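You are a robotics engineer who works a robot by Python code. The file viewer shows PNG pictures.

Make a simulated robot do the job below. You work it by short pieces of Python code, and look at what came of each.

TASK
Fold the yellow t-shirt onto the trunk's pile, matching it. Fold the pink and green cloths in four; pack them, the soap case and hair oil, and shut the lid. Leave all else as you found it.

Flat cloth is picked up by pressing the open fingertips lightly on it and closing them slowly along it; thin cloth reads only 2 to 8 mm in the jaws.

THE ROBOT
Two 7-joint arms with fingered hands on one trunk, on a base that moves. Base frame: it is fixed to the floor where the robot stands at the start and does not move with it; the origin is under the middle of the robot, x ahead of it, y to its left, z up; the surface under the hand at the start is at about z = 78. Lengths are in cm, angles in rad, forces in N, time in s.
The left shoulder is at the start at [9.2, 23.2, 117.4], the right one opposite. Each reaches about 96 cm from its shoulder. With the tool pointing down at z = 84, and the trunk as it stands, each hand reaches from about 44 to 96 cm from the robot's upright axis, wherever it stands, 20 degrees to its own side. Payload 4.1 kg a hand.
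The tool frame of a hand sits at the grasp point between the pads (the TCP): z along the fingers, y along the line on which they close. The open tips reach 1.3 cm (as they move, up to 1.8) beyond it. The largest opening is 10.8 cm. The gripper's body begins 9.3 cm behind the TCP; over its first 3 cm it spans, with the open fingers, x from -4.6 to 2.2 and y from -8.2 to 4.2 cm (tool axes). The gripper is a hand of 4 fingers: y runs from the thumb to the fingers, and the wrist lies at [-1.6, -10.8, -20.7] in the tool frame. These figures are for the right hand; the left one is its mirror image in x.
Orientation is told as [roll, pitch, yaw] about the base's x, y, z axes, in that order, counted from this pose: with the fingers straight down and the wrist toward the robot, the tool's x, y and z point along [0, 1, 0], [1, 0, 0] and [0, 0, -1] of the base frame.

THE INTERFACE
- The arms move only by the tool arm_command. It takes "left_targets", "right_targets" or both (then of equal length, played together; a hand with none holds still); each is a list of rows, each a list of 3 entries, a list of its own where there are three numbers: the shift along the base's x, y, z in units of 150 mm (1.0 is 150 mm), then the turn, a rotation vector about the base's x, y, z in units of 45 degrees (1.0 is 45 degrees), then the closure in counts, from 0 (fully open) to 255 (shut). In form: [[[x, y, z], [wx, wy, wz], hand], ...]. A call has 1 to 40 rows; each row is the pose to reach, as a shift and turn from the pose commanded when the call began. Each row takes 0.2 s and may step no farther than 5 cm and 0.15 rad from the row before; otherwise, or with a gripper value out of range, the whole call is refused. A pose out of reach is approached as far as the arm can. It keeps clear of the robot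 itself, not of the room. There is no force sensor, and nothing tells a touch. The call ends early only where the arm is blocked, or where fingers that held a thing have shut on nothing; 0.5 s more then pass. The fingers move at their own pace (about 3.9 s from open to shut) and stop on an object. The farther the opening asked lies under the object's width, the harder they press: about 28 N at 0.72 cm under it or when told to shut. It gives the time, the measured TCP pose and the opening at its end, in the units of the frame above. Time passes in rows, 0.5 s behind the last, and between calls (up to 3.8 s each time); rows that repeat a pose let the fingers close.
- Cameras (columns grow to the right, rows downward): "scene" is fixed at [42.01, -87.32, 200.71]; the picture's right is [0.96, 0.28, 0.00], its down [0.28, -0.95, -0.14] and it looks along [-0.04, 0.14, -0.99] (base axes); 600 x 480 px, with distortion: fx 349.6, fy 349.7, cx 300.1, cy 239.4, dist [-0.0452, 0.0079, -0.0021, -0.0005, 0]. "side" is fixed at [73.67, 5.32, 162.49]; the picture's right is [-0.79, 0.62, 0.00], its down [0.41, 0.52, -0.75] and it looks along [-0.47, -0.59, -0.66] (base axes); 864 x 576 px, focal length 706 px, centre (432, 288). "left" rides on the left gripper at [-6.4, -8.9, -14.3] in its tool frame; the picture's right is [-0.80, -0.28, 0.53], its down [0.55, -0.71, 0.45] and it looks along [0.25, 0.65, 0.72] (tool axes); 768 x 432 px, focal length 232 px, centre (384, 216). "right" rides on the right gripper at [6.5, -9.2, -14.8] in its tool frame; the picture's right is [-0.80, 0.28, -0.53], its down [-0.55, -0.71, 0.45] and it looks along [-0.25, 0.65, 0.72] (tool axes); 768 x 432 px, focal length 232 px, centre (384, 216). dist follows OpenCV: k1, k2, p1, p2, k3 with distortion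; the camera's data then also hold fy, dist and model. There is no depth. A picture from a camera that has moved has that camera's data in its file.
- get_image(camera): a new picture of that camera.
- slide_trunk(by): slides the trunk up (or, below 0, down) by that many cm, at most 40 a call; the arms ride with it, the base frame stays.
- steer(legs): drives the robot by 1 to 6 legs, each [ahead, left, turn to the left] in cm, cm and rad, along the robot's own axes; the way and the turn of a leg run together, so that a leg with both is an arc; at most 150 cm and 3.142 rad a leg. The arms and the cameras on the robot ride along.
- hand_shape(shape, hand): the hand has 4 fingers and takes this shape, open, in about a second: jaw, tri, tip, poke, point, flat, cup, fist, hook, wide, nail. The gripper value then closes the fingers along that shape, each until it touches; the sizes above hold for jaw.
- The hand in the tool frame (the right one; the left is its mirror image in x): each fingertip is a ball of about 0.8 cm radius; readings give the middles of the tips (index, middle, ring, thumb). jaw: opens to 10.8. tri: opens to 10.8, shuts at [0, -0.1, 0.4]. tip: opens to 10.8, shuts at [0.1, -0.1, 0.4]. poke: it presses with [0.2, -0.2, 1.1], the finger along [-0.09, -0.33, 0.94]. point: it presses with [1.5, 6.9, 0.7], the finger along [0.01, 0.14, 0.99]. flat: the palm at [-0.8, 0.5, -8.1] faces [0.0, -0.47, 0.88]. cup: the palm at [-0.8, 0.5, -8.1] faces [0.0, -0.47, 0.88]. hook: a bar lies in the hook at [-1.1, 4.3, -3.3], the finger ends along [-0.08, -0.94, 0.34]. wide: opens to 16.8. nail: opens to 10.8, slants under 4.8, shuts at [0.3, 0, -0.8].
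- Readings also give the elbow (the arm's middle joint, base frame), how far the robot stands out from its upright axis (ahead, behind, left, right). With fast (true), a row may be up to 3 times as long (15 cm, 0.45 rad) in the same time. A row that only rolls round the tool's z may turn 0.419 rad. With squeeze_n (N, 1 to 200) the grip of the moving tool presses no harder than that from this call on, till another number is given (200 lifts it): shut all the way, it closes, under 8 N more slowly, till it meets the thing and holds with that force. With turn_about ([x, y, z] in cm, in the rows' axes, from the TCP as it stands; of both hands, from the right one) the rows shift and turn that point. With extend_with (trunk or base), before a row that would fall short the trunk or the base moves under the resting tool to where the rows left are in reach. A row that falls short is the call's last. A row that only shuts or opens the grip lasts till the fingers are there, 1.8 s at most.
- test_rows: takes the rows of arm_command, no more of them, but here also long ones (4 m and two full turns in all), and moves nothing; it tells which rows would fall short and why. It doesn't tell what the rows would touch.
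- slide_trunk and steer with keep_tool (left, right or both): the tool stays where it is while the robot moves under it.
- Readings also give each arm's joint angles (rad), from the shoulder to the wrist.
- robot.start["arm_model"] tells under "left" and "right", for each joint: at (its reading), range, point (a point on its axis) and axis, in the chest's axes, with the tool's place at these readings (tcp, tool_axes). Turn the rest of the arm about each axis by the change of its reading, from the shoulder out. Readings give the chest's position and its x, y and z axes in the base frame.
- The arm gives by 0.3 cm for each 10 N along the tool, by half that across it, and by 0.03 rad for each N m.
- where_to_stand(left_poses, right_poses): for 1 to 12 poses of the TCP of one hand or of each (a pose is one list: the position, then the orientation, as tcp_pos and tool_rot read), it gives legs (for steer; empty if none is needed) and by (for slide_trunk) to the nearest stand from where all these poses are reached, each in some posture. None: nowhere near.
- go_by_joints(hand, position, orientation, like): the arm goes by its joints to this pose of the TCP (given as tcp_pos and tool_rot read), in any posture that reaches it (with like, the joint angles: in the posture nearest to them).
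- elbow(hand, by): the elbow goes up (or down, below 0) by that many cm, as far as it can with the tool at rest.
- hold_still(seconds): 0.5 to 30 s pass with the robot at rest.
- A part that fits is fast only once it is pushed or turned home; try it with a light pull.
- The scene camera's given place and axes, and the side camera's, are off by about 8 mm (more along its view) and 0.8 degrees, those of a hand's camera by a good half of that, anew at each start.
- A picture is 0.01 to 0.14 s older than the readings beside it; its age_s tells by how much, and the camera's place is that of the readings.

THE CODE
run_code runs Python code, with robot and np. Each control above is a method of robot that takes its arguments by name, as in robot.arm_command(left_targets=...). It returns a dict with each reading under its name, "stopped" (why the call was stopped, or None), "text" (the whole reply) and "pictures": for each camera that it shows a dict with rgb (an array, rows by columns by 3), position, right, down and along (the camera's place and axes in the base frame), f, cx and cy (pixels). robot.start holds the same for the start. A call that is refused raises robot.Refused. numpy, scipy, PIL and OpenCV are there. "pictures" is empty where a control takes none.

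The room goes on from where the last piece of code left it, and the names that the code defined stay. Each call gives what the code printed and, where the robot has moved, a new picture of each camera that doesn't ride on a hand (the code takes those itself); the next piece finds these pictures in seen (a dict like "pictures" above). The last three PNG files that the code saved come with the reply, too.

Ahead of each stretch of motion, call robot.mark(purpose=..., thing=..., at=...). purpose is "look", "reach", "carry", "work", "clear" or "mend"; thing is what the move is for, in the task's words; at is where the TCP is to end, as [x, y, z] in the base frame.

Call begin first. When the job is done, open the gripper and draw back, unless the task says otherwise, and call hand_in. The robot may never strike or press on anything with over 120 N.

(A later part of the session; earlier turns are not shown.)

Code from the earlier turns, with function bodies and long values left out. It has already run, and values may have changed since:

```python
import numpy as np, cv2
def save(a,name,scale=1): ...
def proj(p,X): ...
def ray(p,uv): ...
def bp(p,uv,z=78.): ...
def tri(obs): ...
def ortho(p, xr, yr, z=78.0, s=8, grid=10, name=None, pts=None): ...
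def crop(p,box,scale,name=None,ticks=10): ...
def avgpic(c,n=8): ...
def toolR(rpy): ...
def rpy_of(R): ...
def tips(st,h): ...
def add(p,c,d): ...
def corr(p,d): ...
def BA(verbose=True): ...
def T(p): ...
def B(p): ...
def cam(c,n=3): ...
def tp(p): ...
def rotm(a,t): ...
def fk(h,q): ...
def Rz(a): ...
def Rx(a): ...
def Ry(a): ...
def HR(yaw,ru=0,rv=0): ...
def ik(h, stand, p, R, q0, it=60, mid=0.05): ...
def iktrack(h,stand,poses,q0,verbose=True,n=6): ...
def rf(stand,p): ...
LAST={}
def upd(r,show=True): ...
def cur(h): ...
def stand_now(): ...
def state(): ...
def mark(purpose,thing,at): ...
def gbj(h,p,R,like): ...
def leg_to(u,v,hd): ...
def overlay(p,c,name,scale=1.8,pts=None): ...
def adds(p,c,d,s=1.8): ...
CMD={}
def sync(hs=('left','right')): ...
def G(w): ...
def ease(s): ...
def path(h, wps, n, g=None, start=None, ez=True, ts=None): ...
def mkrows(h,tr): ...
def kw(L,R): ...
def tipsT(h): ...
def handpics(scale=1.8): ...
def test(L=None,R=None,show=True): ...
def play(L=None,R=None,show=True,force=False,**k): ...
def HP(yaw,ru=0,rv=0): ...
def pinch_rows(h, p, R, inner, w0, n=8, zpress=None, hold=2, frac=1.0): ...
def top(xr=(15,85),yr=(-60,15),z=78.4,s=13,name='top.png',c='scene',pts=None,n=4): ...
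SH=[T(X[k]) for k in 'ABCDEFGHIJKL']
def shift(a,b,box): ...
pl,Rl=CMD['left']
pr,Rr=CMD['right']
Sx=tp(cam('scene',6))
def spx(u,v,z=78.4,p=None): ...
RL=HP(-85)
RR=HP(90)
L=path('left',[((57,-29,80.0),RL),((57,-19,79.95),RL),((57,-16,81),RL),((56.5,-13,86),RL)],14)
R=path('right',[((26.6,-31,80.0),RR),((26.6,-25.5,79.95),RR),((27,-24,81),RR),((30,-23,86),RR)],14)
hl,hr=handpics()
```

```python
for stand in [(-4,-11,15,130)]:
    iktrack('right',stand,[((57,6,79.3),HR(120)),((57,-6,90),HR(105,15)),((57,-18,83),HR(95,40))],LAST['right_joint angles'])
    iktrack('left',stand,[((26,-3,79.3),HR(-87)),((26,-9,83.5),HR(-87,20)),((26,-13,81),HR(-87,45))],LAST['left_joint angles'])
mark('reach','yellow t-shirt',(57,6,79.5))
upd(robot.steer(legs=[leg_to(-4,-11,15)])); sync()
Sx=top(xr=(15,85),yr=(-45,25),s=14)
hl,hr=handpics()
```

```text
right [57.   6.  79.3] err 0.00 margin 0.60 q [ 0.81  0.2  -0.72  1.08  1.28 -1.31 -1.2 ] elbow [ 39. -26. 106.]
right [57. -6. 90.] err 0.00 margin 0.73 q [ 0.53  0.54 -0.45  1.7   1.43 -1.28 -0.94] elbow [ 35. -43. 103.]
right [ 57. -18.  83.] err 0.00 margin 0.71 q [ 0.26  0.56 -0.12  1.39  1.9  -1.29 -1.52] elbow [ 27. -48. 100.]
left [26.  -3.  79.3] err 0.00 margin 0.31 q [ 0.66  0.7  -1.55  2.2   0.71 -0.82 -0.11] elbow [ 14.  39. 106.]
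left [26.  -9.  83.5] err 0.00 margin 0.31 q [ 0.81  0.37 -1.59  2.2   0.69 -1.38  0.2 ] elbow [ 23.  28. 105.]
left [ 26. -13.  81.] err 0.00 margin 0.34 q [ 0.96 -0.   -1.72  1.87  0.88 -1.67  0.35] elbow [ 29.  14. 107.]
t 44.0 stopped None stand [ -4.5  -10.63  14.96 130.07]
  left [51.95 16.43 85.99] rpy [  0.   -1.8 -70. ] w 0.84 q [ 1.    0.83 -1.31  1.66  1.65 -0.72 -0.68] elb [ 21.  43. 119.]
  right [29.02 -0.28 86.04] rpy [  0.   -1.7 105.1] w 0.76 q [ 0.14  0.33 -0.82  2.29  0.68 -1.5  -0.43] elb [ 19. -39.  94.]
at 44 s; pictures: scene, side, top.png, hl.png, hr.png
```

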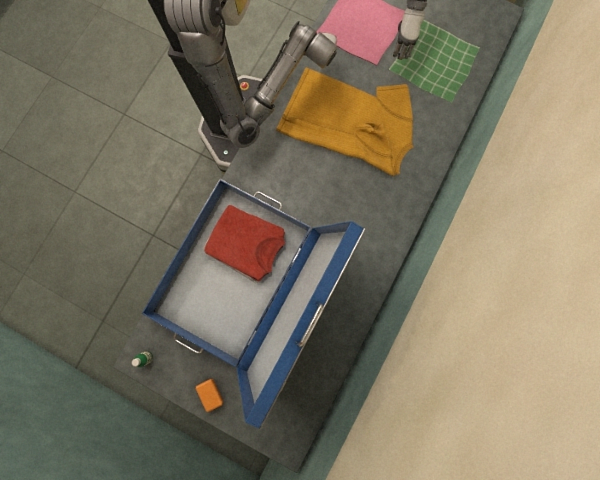

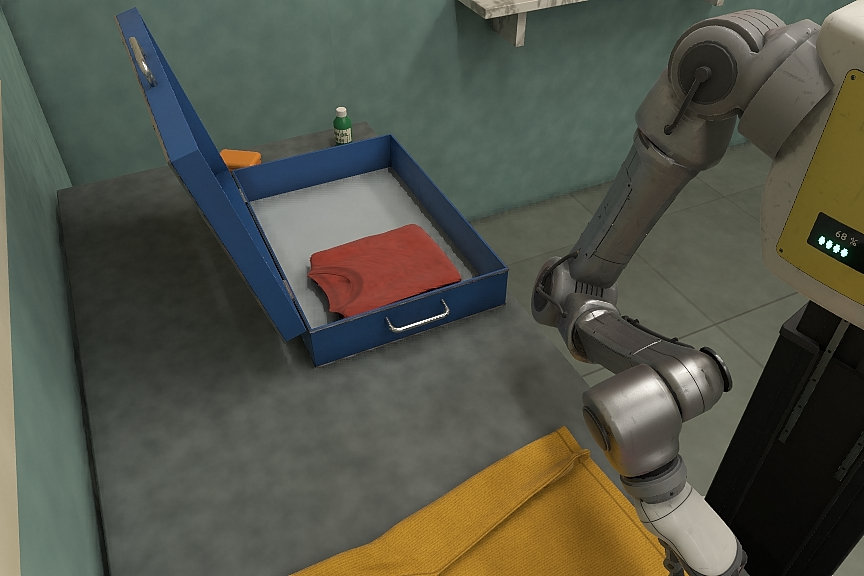

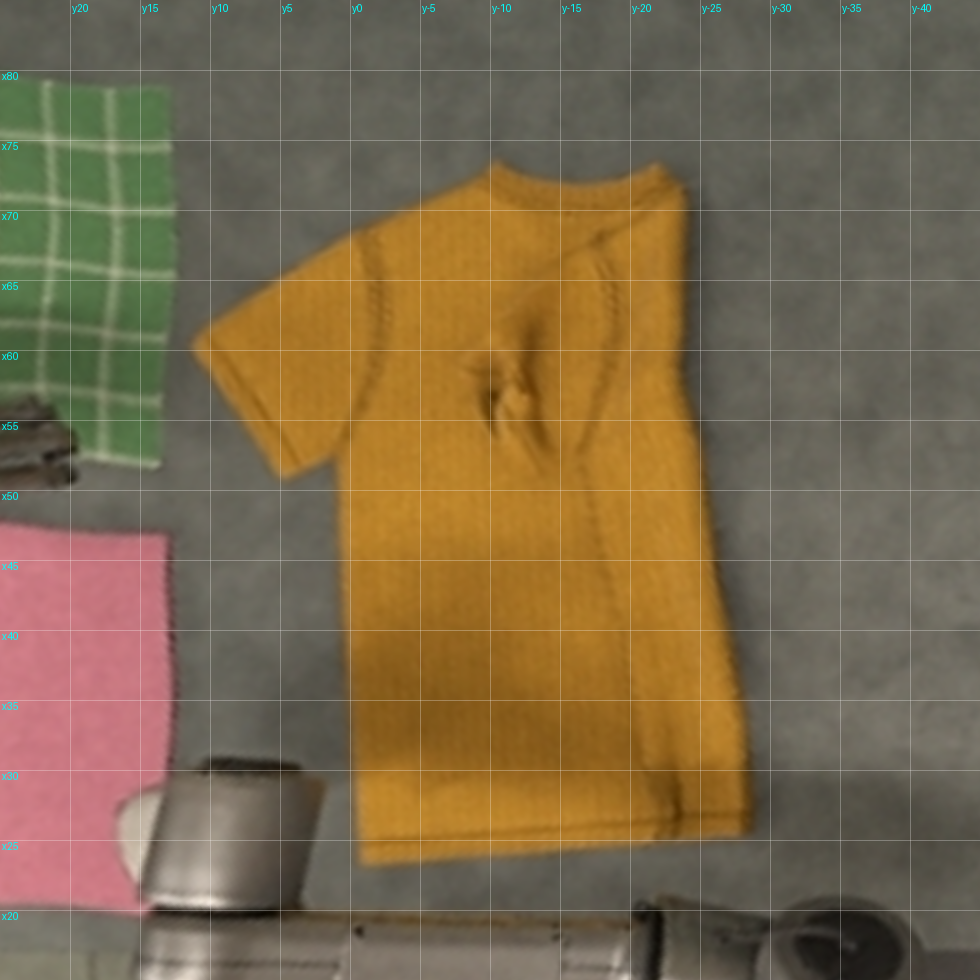

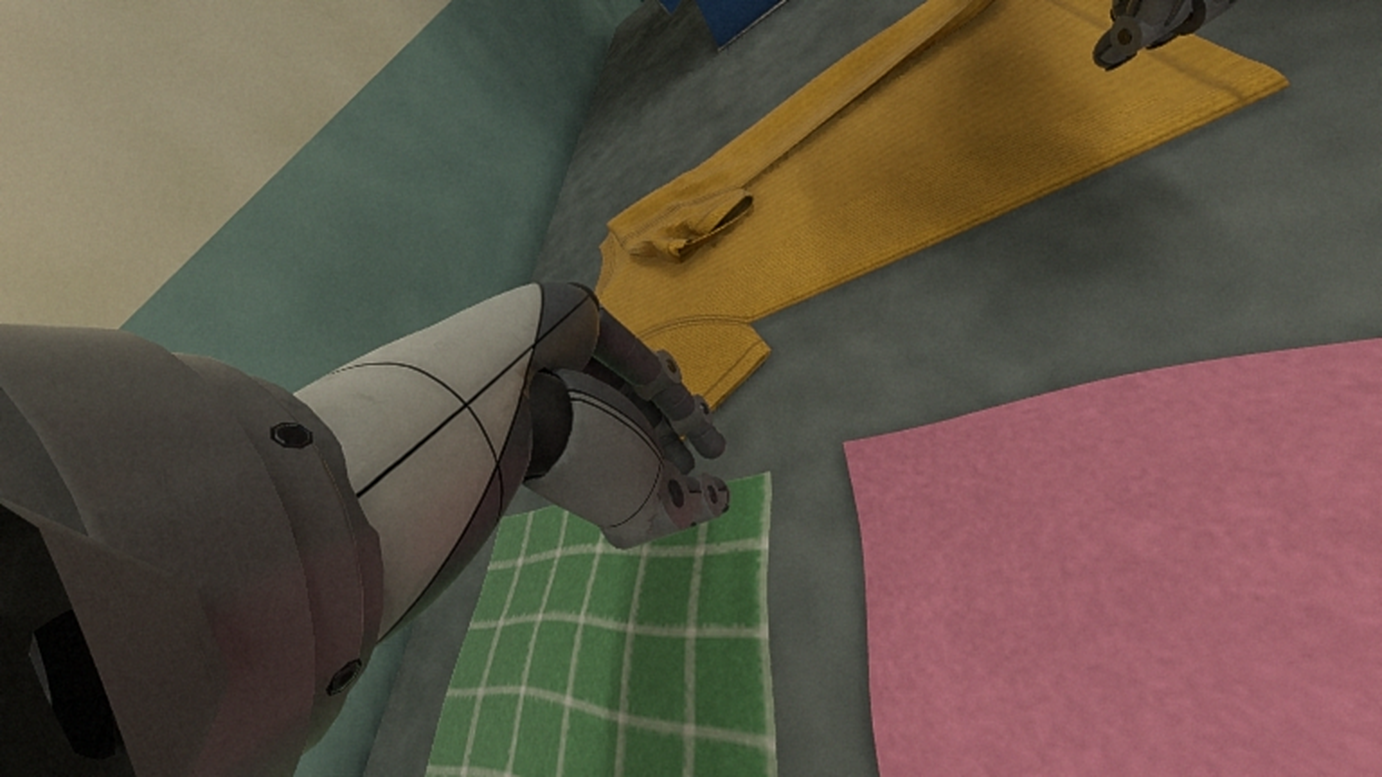

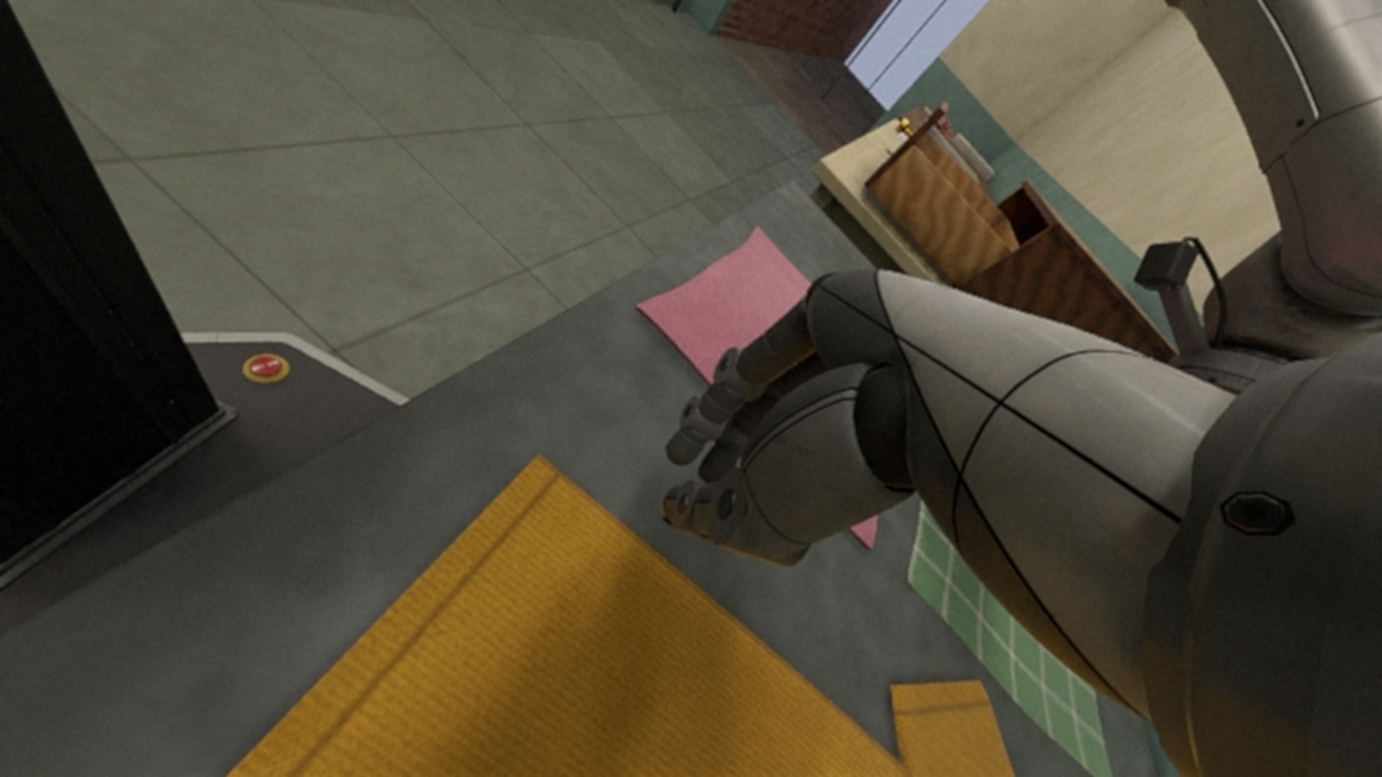

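```python
crop(hl,(320,70,480,200),8,'c1.png',20)
Dx=tp(cam('side',3)); crop(Dx,(280,410,620,576),4,'c2.png',20)
crop(Sx,(340,100,420,180),12,'c3.png',10)
```

```text
at 44 s; pictures: c1.png, c2.png, c3.png
```

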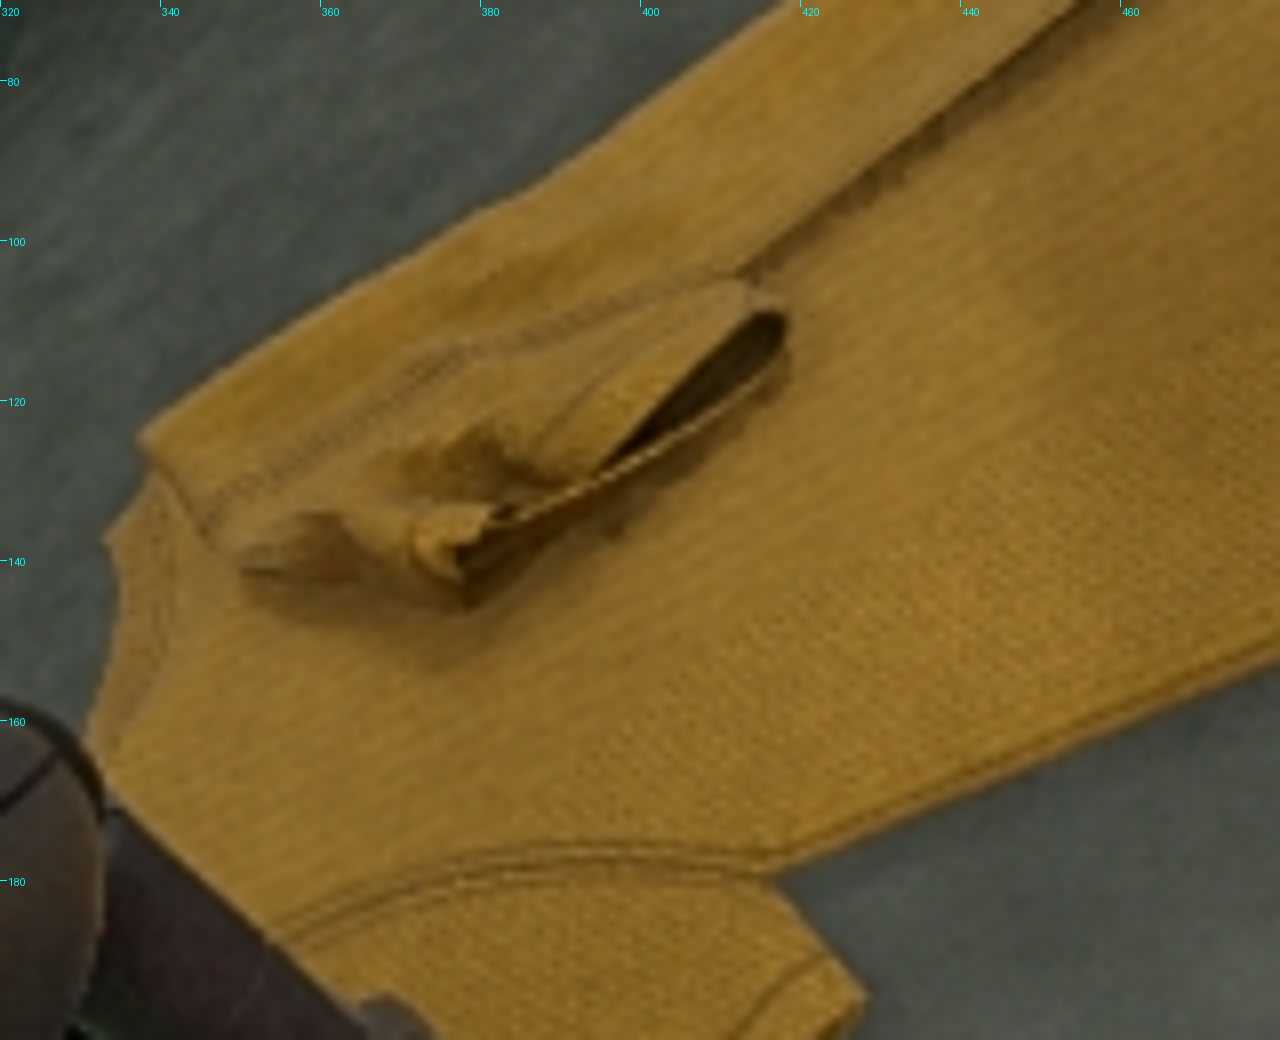

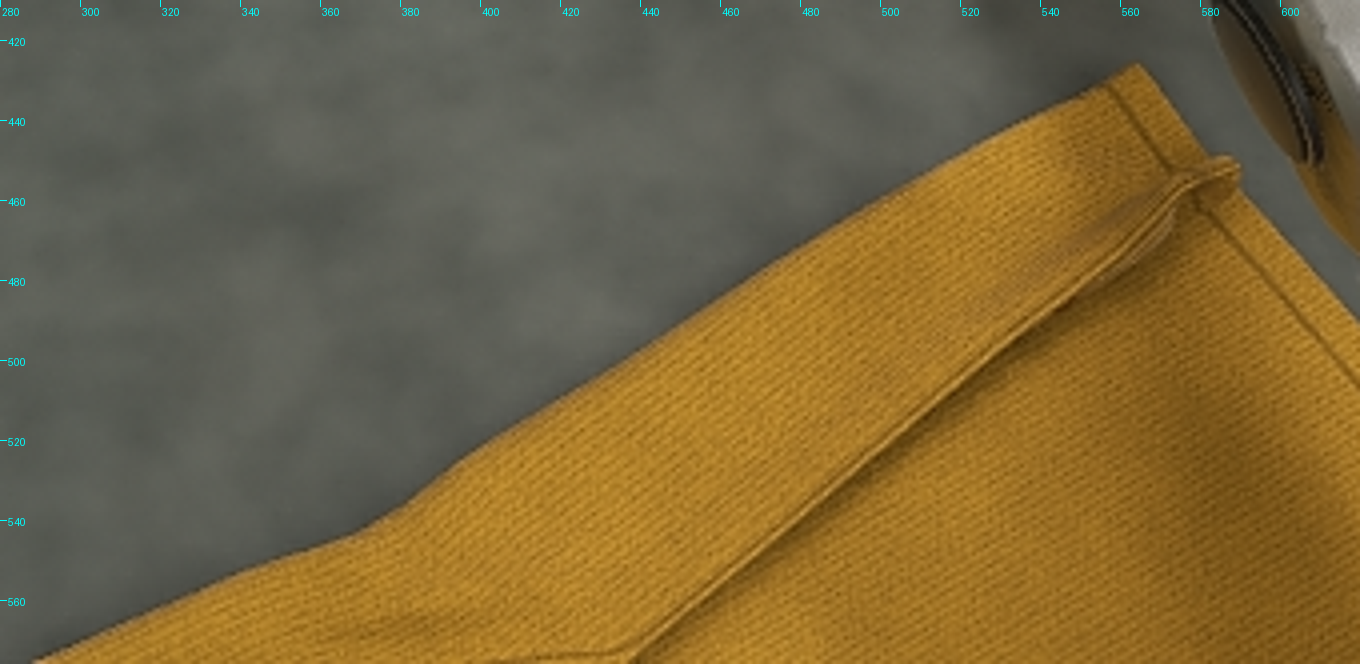

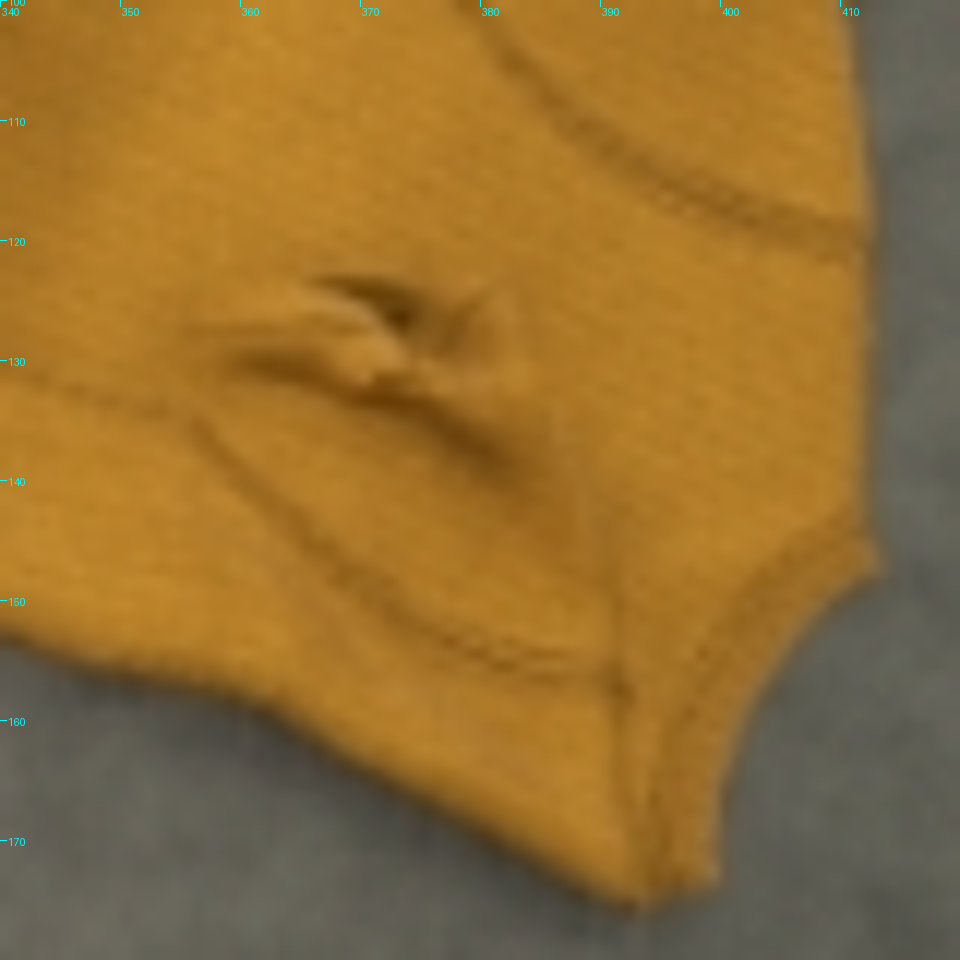

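```python
RL=HP(-80); RR=HP(90)
L=path('left',[((55,5,85),RL),((57.5,-1,82),RL),((57.5,-1,79.2),RL)],14)
R=path('right',[((36,-13,87),RR),((52,-19.5,86.5),RR),((59,-20.3,83),RR),((59,-20.3,79.65),RR)],14)
mark('mend','yellow t-shirt',(59,-24,79.7))
play(L,R)
R=path('right',[((59,-24.2,79.65),RR)],7)
play(None,R)
Sx=top(xr=(15,85),yr=(-45,25),s=14)
hl,hr=handpics()
```

```text
t 47.3 stopped None stand [ -4.5  -10.64  14.96 130.04]
  left [57.59 -1.37 79.44] rpy [ -0.1  -1.6 -79.8] w 0.86 q [ 1.05  0.34 -1.33  1.21  1.65 -0.77 -0.84] elb [ 30.  27. 113.]
  right [ 59.06 -20.54  79.67] rpy [-0.  -1.7 90.2] w 0.76 q [ 0.35  0.61 -0.36  1.6   1.23 -1.28 -0.93] elb [ 30. -47. 101.]
   left meas-cmd [ 0.09 -0.37  0.24] tips [[-0.75, 1.03, 0.49], [0.94, 1.2, 0.42], [2.81, 1.16, 0.02], [0.04, -1.32, 0.38]]
   right meas-cmd [ 0.06 -0.24  0.02] tips [[0.86, 1.07, 0.38], [-1.03, 1.28, 0.38], [-2.74, 1.25, 0.14], [-0.02, -1.28, 0.39]]
t 50.0 stopped None stand [ -4.5  -10.64  14.96 130.03]
  left [57.57 -1.35 79.38] rpy [ -0.1  -1.7 -79.8] w 0.63 q [ 1.05  0.34 -1.33  1.21  1.65 -0.77 -0.84] elb [ 30.  27. 113.]
  right [ 59.05 -24.3   79.69] rpy [-0.  -1.7 90.2] w 0.84 q [ 0.32  0.65 -0.31  1.6   1.27 -1.31 -0.99] elb [ 29. -49. 102.]
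   right meas-cmd [ 0.05 -0.1   0.04] tips [[0.95, 1.18, 0.49], [-1.03, 1.28, 0.38], [-2.74, 1.25, 0.14], [0.09, -1.43, 0.3]]
at 50 s; pictures: scene, side, top.png, hl.png, hr.png
```

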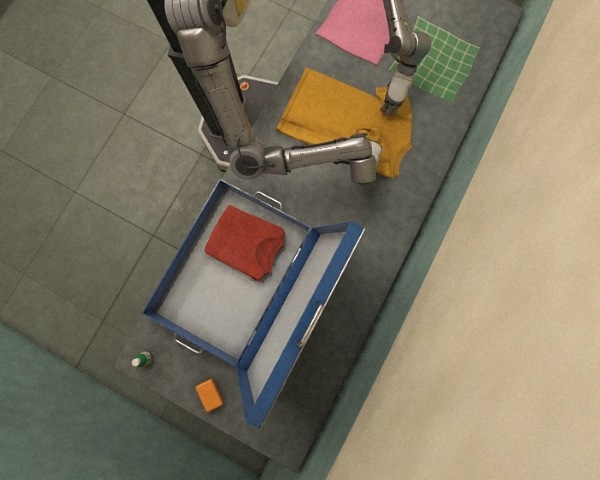

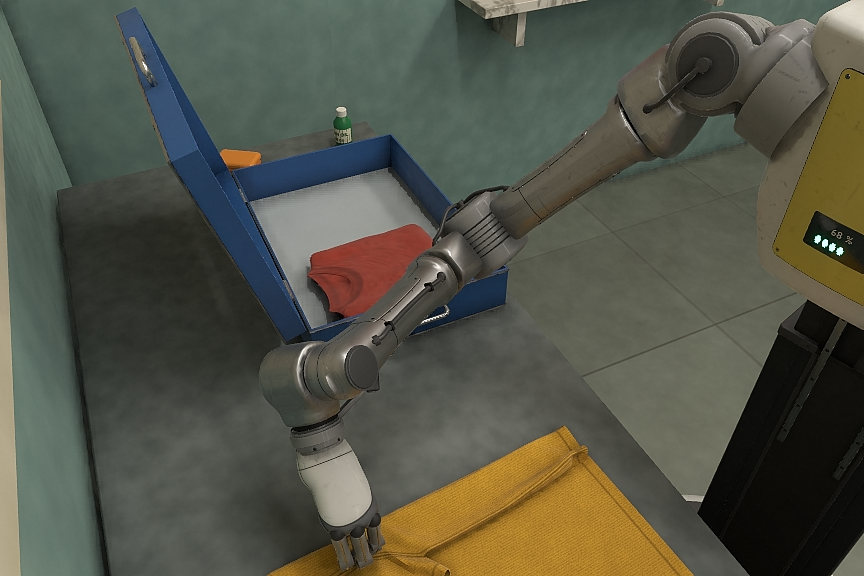

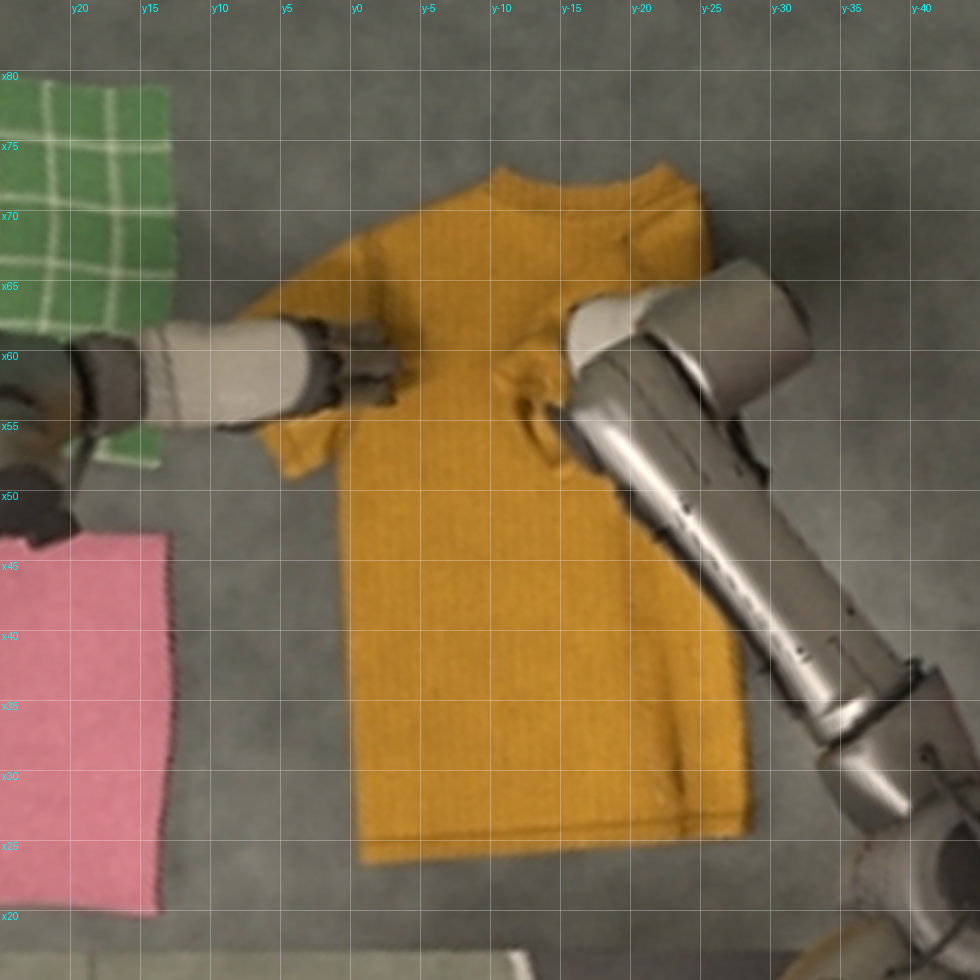

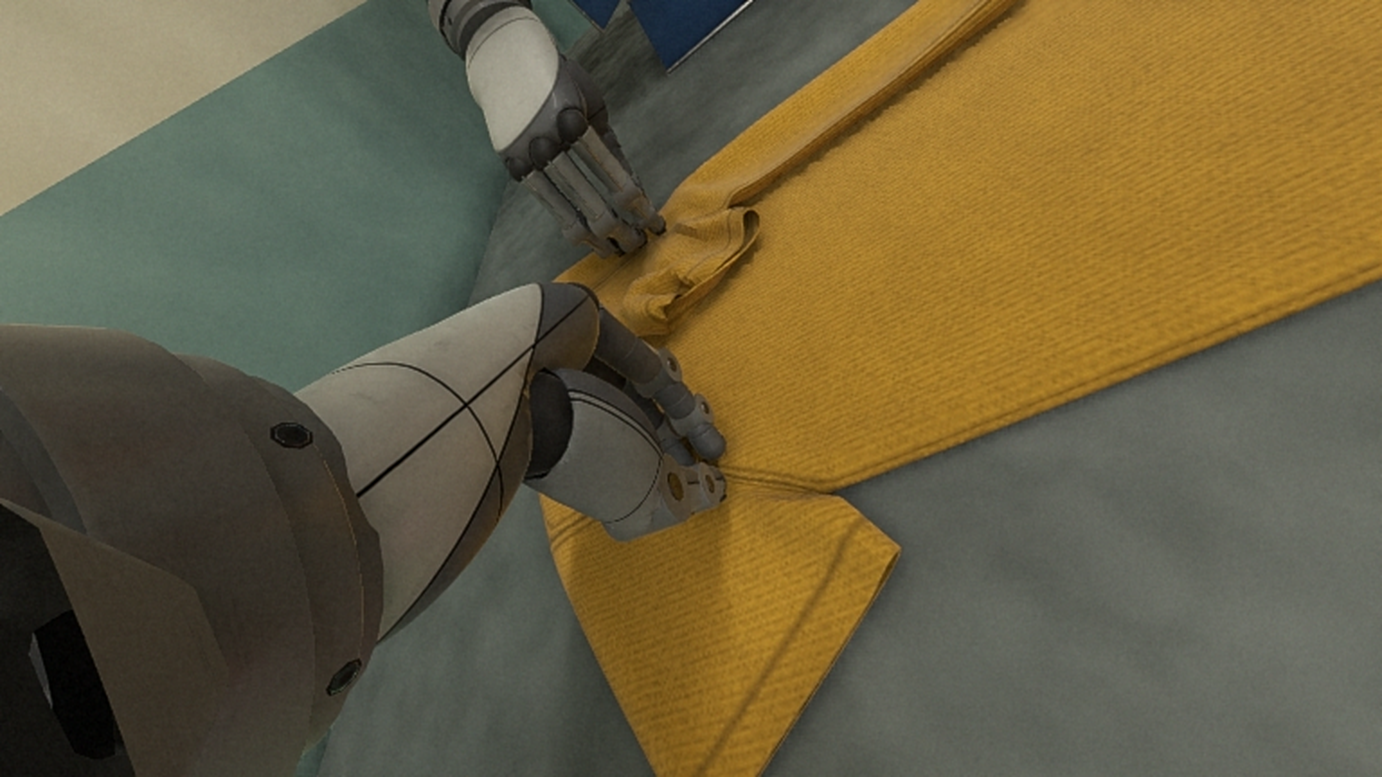

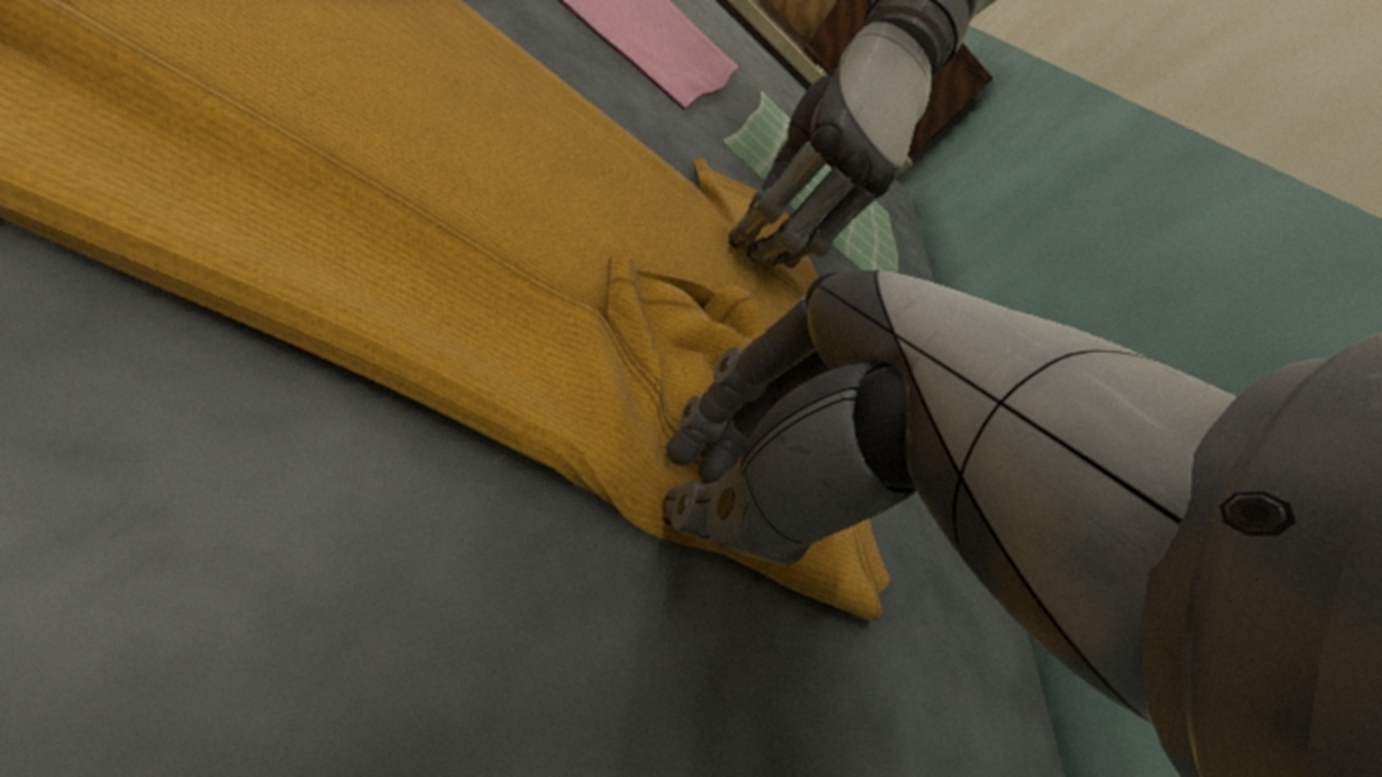

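```python
RL=HP(-87); RR=HP(122)
L=path('left',[((57,-1,82.5),HP(-80)),((48,2,85.5),HP(-83)),((30,-1.5,84.5),RL),((25.6,-3.0,81.3),RL)],18,G(2.4))
R=path('right',[((59,-24,83),HP(90)),((59,-17,86),HP(97)),((58.3,1,85),HP(116)),((57.9,6.2,81.3),RR)],18,G(2.4))
mark('reach','yellow t-shirt',(57.9,6.2,79.3))
play(L,R)
print(tipsT('left'),tipsT('right'))
hl,hr=handpics()
def dbg(p,h,xr,yr,z,name,s=30):
    ortho(p,xr,yr,z=z,s=s,grid=2,name=name,pts=list(tipsT(h)))
dbg(hl,'left',(18,36),(-14,6),78.3,'c1.png'); dbg(hr,'right',(46,66),(-4,16),78.3,'c2.png')
Sx=top(xr=(15,85),yr=(-45,25),s=14)
```

```text
t 55.1 stopped None stand [ -4.5  -10.64  14.96 130.05]
  left [25.56 -3.08 81.32] rpy [  0.2  -1.8 -86.9] w 2.27 q [ 0.67  0.71 -1.55  2.25  0.69 -0.82 -0.07] elb [ 14.  40. 107.]
  right [58.    6.08 81.35] rpy [  0.1  -1.8 121.7] w 2.39 q [ 0.84  0.21 -0.65  1.07  1.3  -1.38 -1.24] elb [ 39. -25. 107.]
   left meas-cmd [-0.04 -0.08  0.02] tips [[-0.98, 1.98, 0.38], [0.96, 1.93, 0.33], [2.79, 2.06, -0.01], [0.08, -2.01, 0.36]]
   right meas-cmd [ 0.1  -0.12  0.05] tips [[0.89, 1.98, 0.39], [-1.01, 1.89, 0.32], [-2.79, 2.02, 0.1], [-0.12, -2.04, 0.33]]
[[24.69 -5.12 81.  ]
 [26.63 -4.97 81.05]
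 [28.46 -4.99 81.4 ]
 [25.54 -1.08 80.9 ]] [[56.19  7.31 81.02]
 [57.86  8.23 81.09]
 [59.31  9.27 81.31]
 [59.16  4.42 80.96]]
at 55 s; pictures: scene, side, c1.png, c2.png, top.png
```

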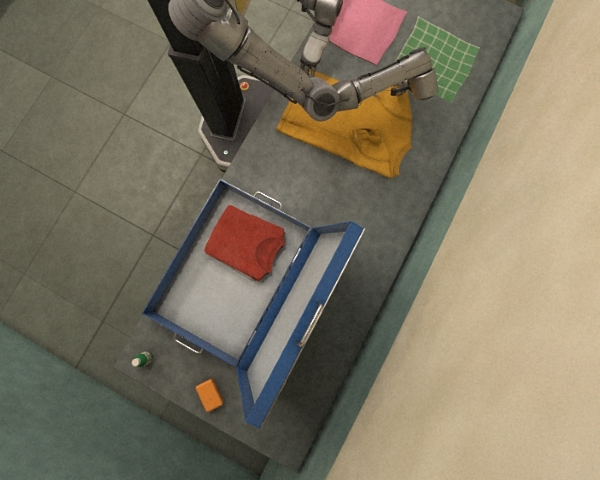

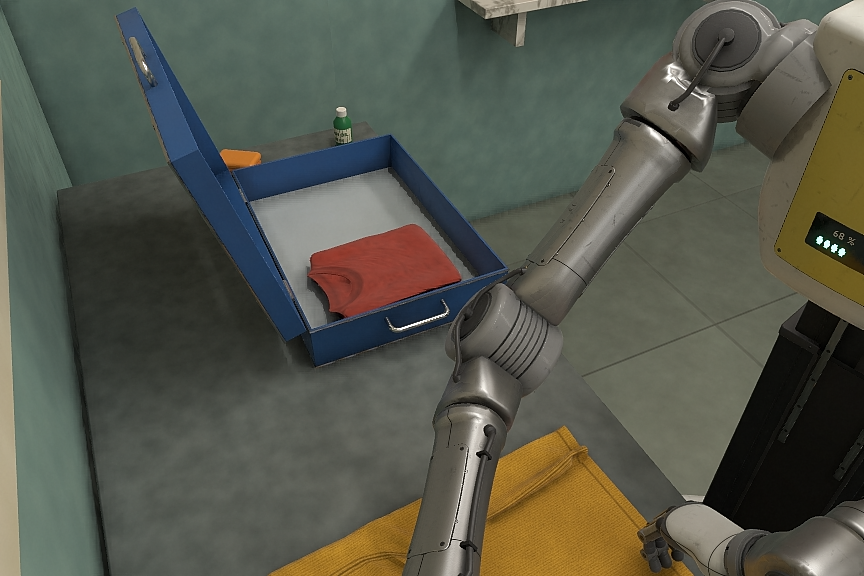

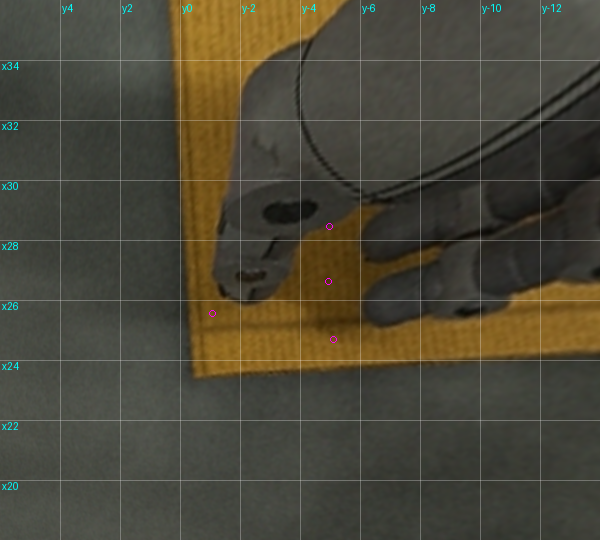

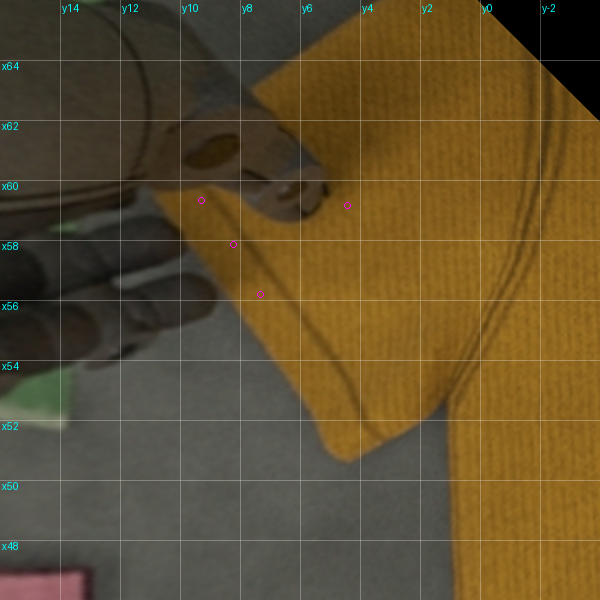

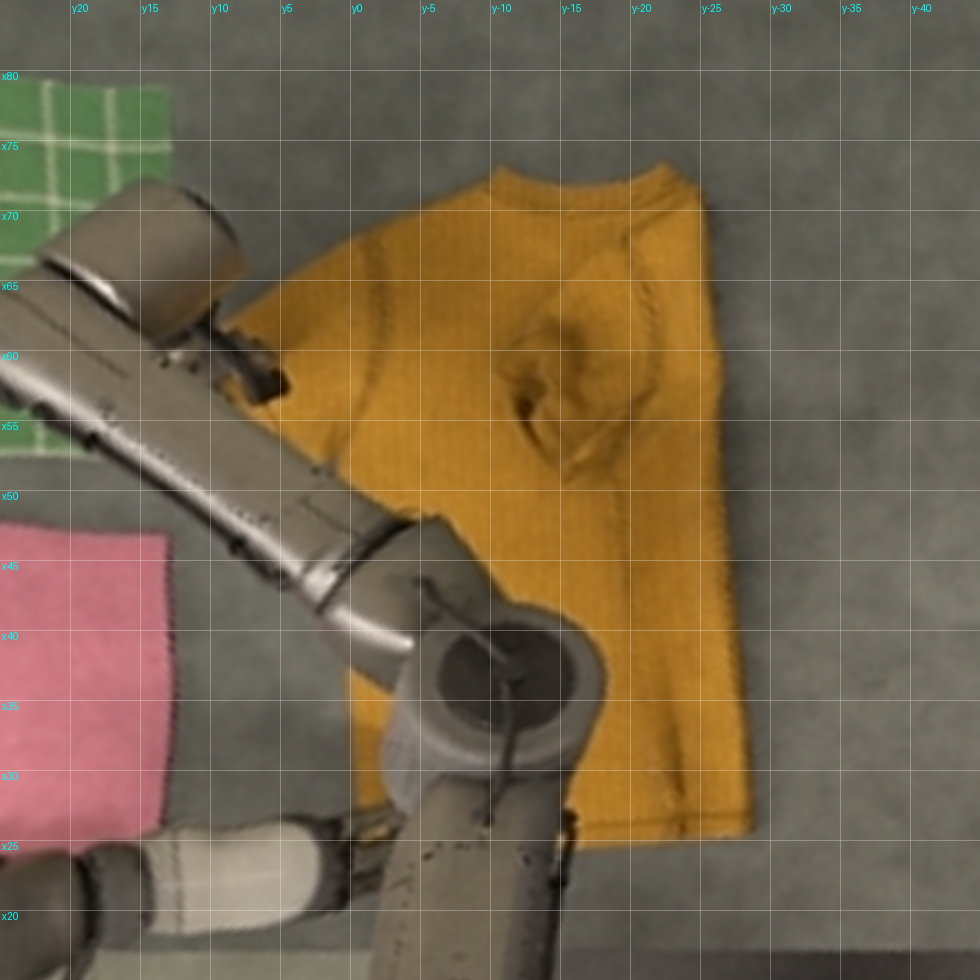

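```python
def HL(yaw,lean=0): return HR(yaw)@Rx(-lean)
def pinch2(p,R,w0,shift,n=7,hold=2):
    y=R[:,1].copy(); y[2]=0; y/=np.linalg.norm(y); p=np.array(p,float)
    rows=[(p+y*shift*min(1,i/(n+1)),R,G(w0*max(0,1-i/n))) for i in range(1,n+hold+1)]
    return rows
RL=HL(-87,1); RR=HL(122,1)
L=path('left',[((25.6,-2.85,79.1),RL)],4); R=path('right',[((57.7,6.45,79.1),RR)],4)
play(L,R)
mark('work','yellow t-shirt',(60.4,-18.5,83))
L=pinch2(L[-1][0],RL,2.4,1.3); R=pinch2(R[-1][0],RR,2.4,-1.7)
play(L,R,squeeze_n=12)
hl,hr=handpics()
```

```text
t 56.4 stopped None stand [ -4.5  -10.64  14.96 130.08]
  left [25.54 -3.03 79.43] rpy [  0.1  -1.1 -86.8] w 2.39 q [ 0.65  0.69 -1.56  2.2   0.68 -0.81 -0.09] elb [ 14.  39. 106.]
  right [57.79  6.33 79.36] rpy [ -0.2  -1.  122. ] w 2.44 q [ 0.84  0.18 -0.67  1.01  1.28 -1.35 -1.29] elb [ 39. -24. 106.]
   left meas-cmd [-0.06 -0.18  0.33] tips [[-0.98, 1.98, 0.38], [0.96, 1.88, 0.36], [2.79, 2.06, -0.01], [0.12, -2.1, 0.3]]
   right meas-cmd [ 0.09 -0.12  0.26] tips [[0.99, 1.89, 0.41], [-1.01, 1.89, 0.32], [-2.79, 2.02, 0.1], [-0.12, -2.04, 0.33]]
t 58.7 stopped None stand [ -4.5  -10.64  14.96 130.06]
  left [25.63 -4.21 79.36] rpy [  0.   -1.  -86.9] w 0.92 q [ 0.65  0.66 -1.56  2.19  0.67 -0.83 -0.08] elb [ 14.  38. 106.]
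  right [58.62  5.02 79.3 ] rpy [ -0.1  -1.2 122. ] w 0.69 q [ 0.84  0.2  -0.66  0.99  1.3  -1.36 -1.31] elb [ 39. -25. 107.]
   left meas-cmd [-0.04 -0.07  0.26] tips [[-0.79, 1.0, 0.35], [0.98, 0.89, 0.35], [2.8, 0.77, -0.08], [-0.19, -0.49, 0.13]]
   right meas-cmd [0.02 0.01 0.2 ] tips [[0.89, 0.99, 0.42], [-0.97, 0.86, 0.3], [-2.66, 0.72, 0.05], [0.17, -0.39, 0.12]]
at 59 s; pictures: scene, side, hl.png, hr.png
```

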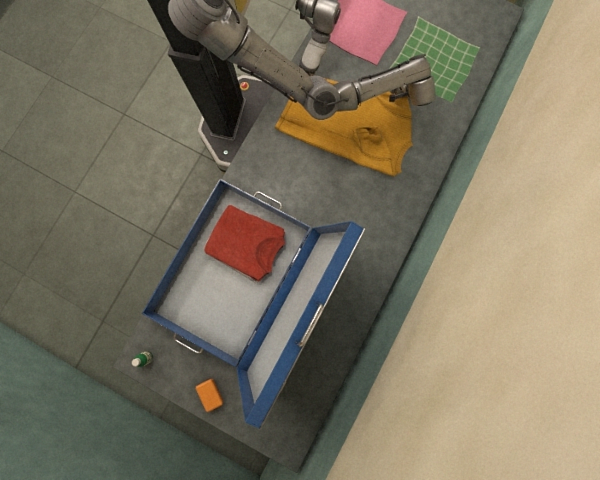

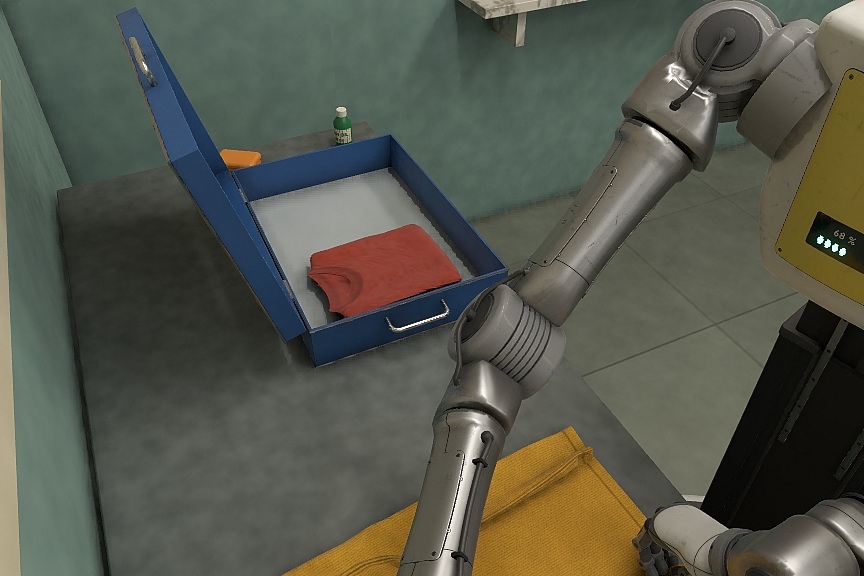

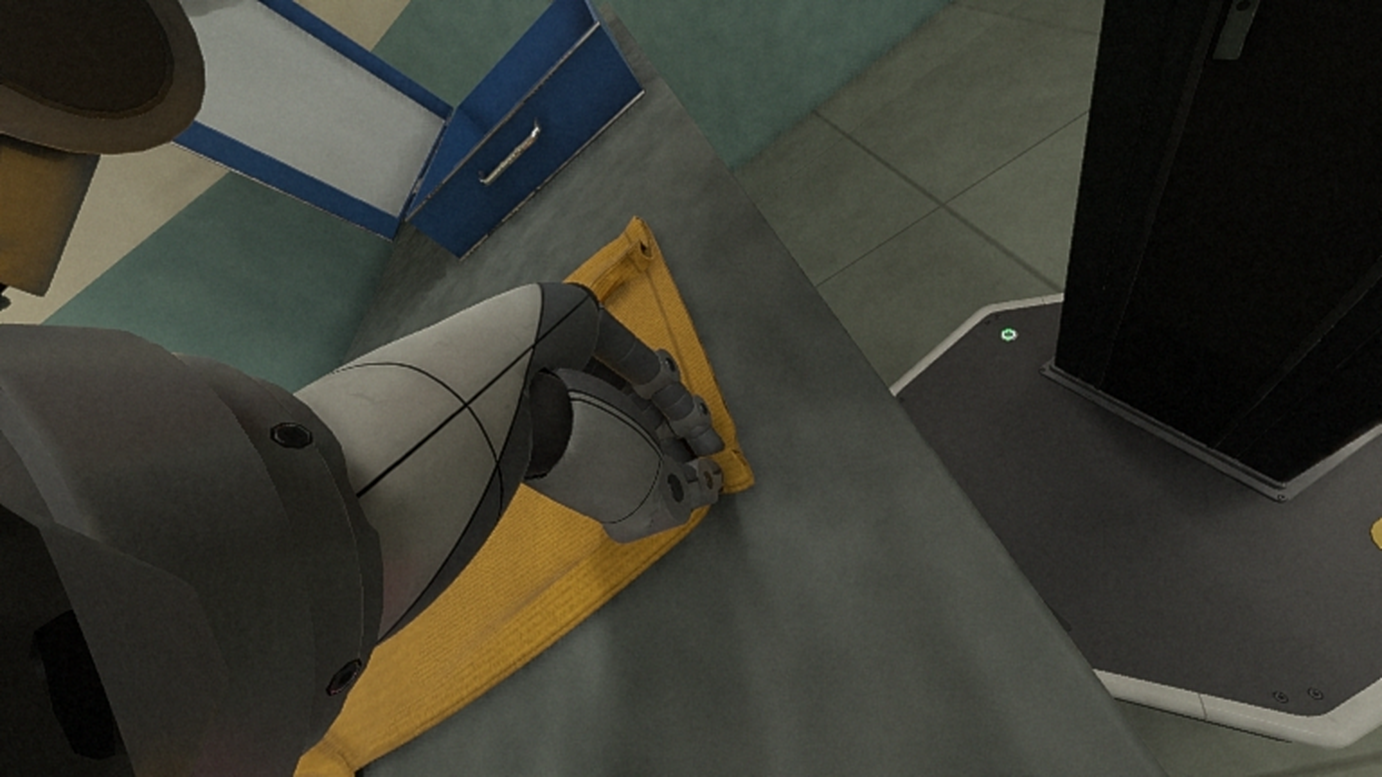

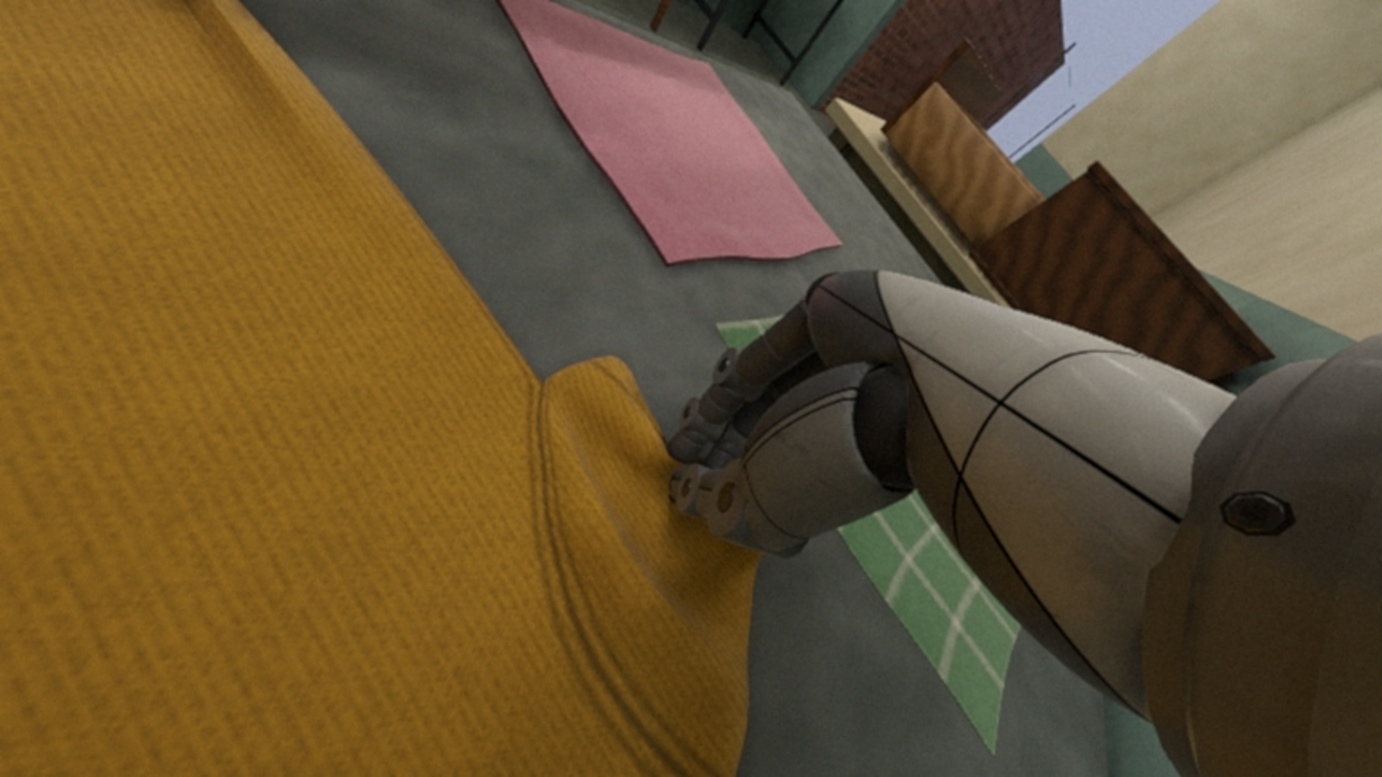

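```python
crop(hl,(350,210,450,310),10,'c1.png',20); crop(hr,(320,200,440,320),9,'c2.png',20)
Sx=top(xr=(15,85),yr=(-45,25),s=14)
```

```text
at 59 s; pictures: c1.png, c2.png, top.png
```

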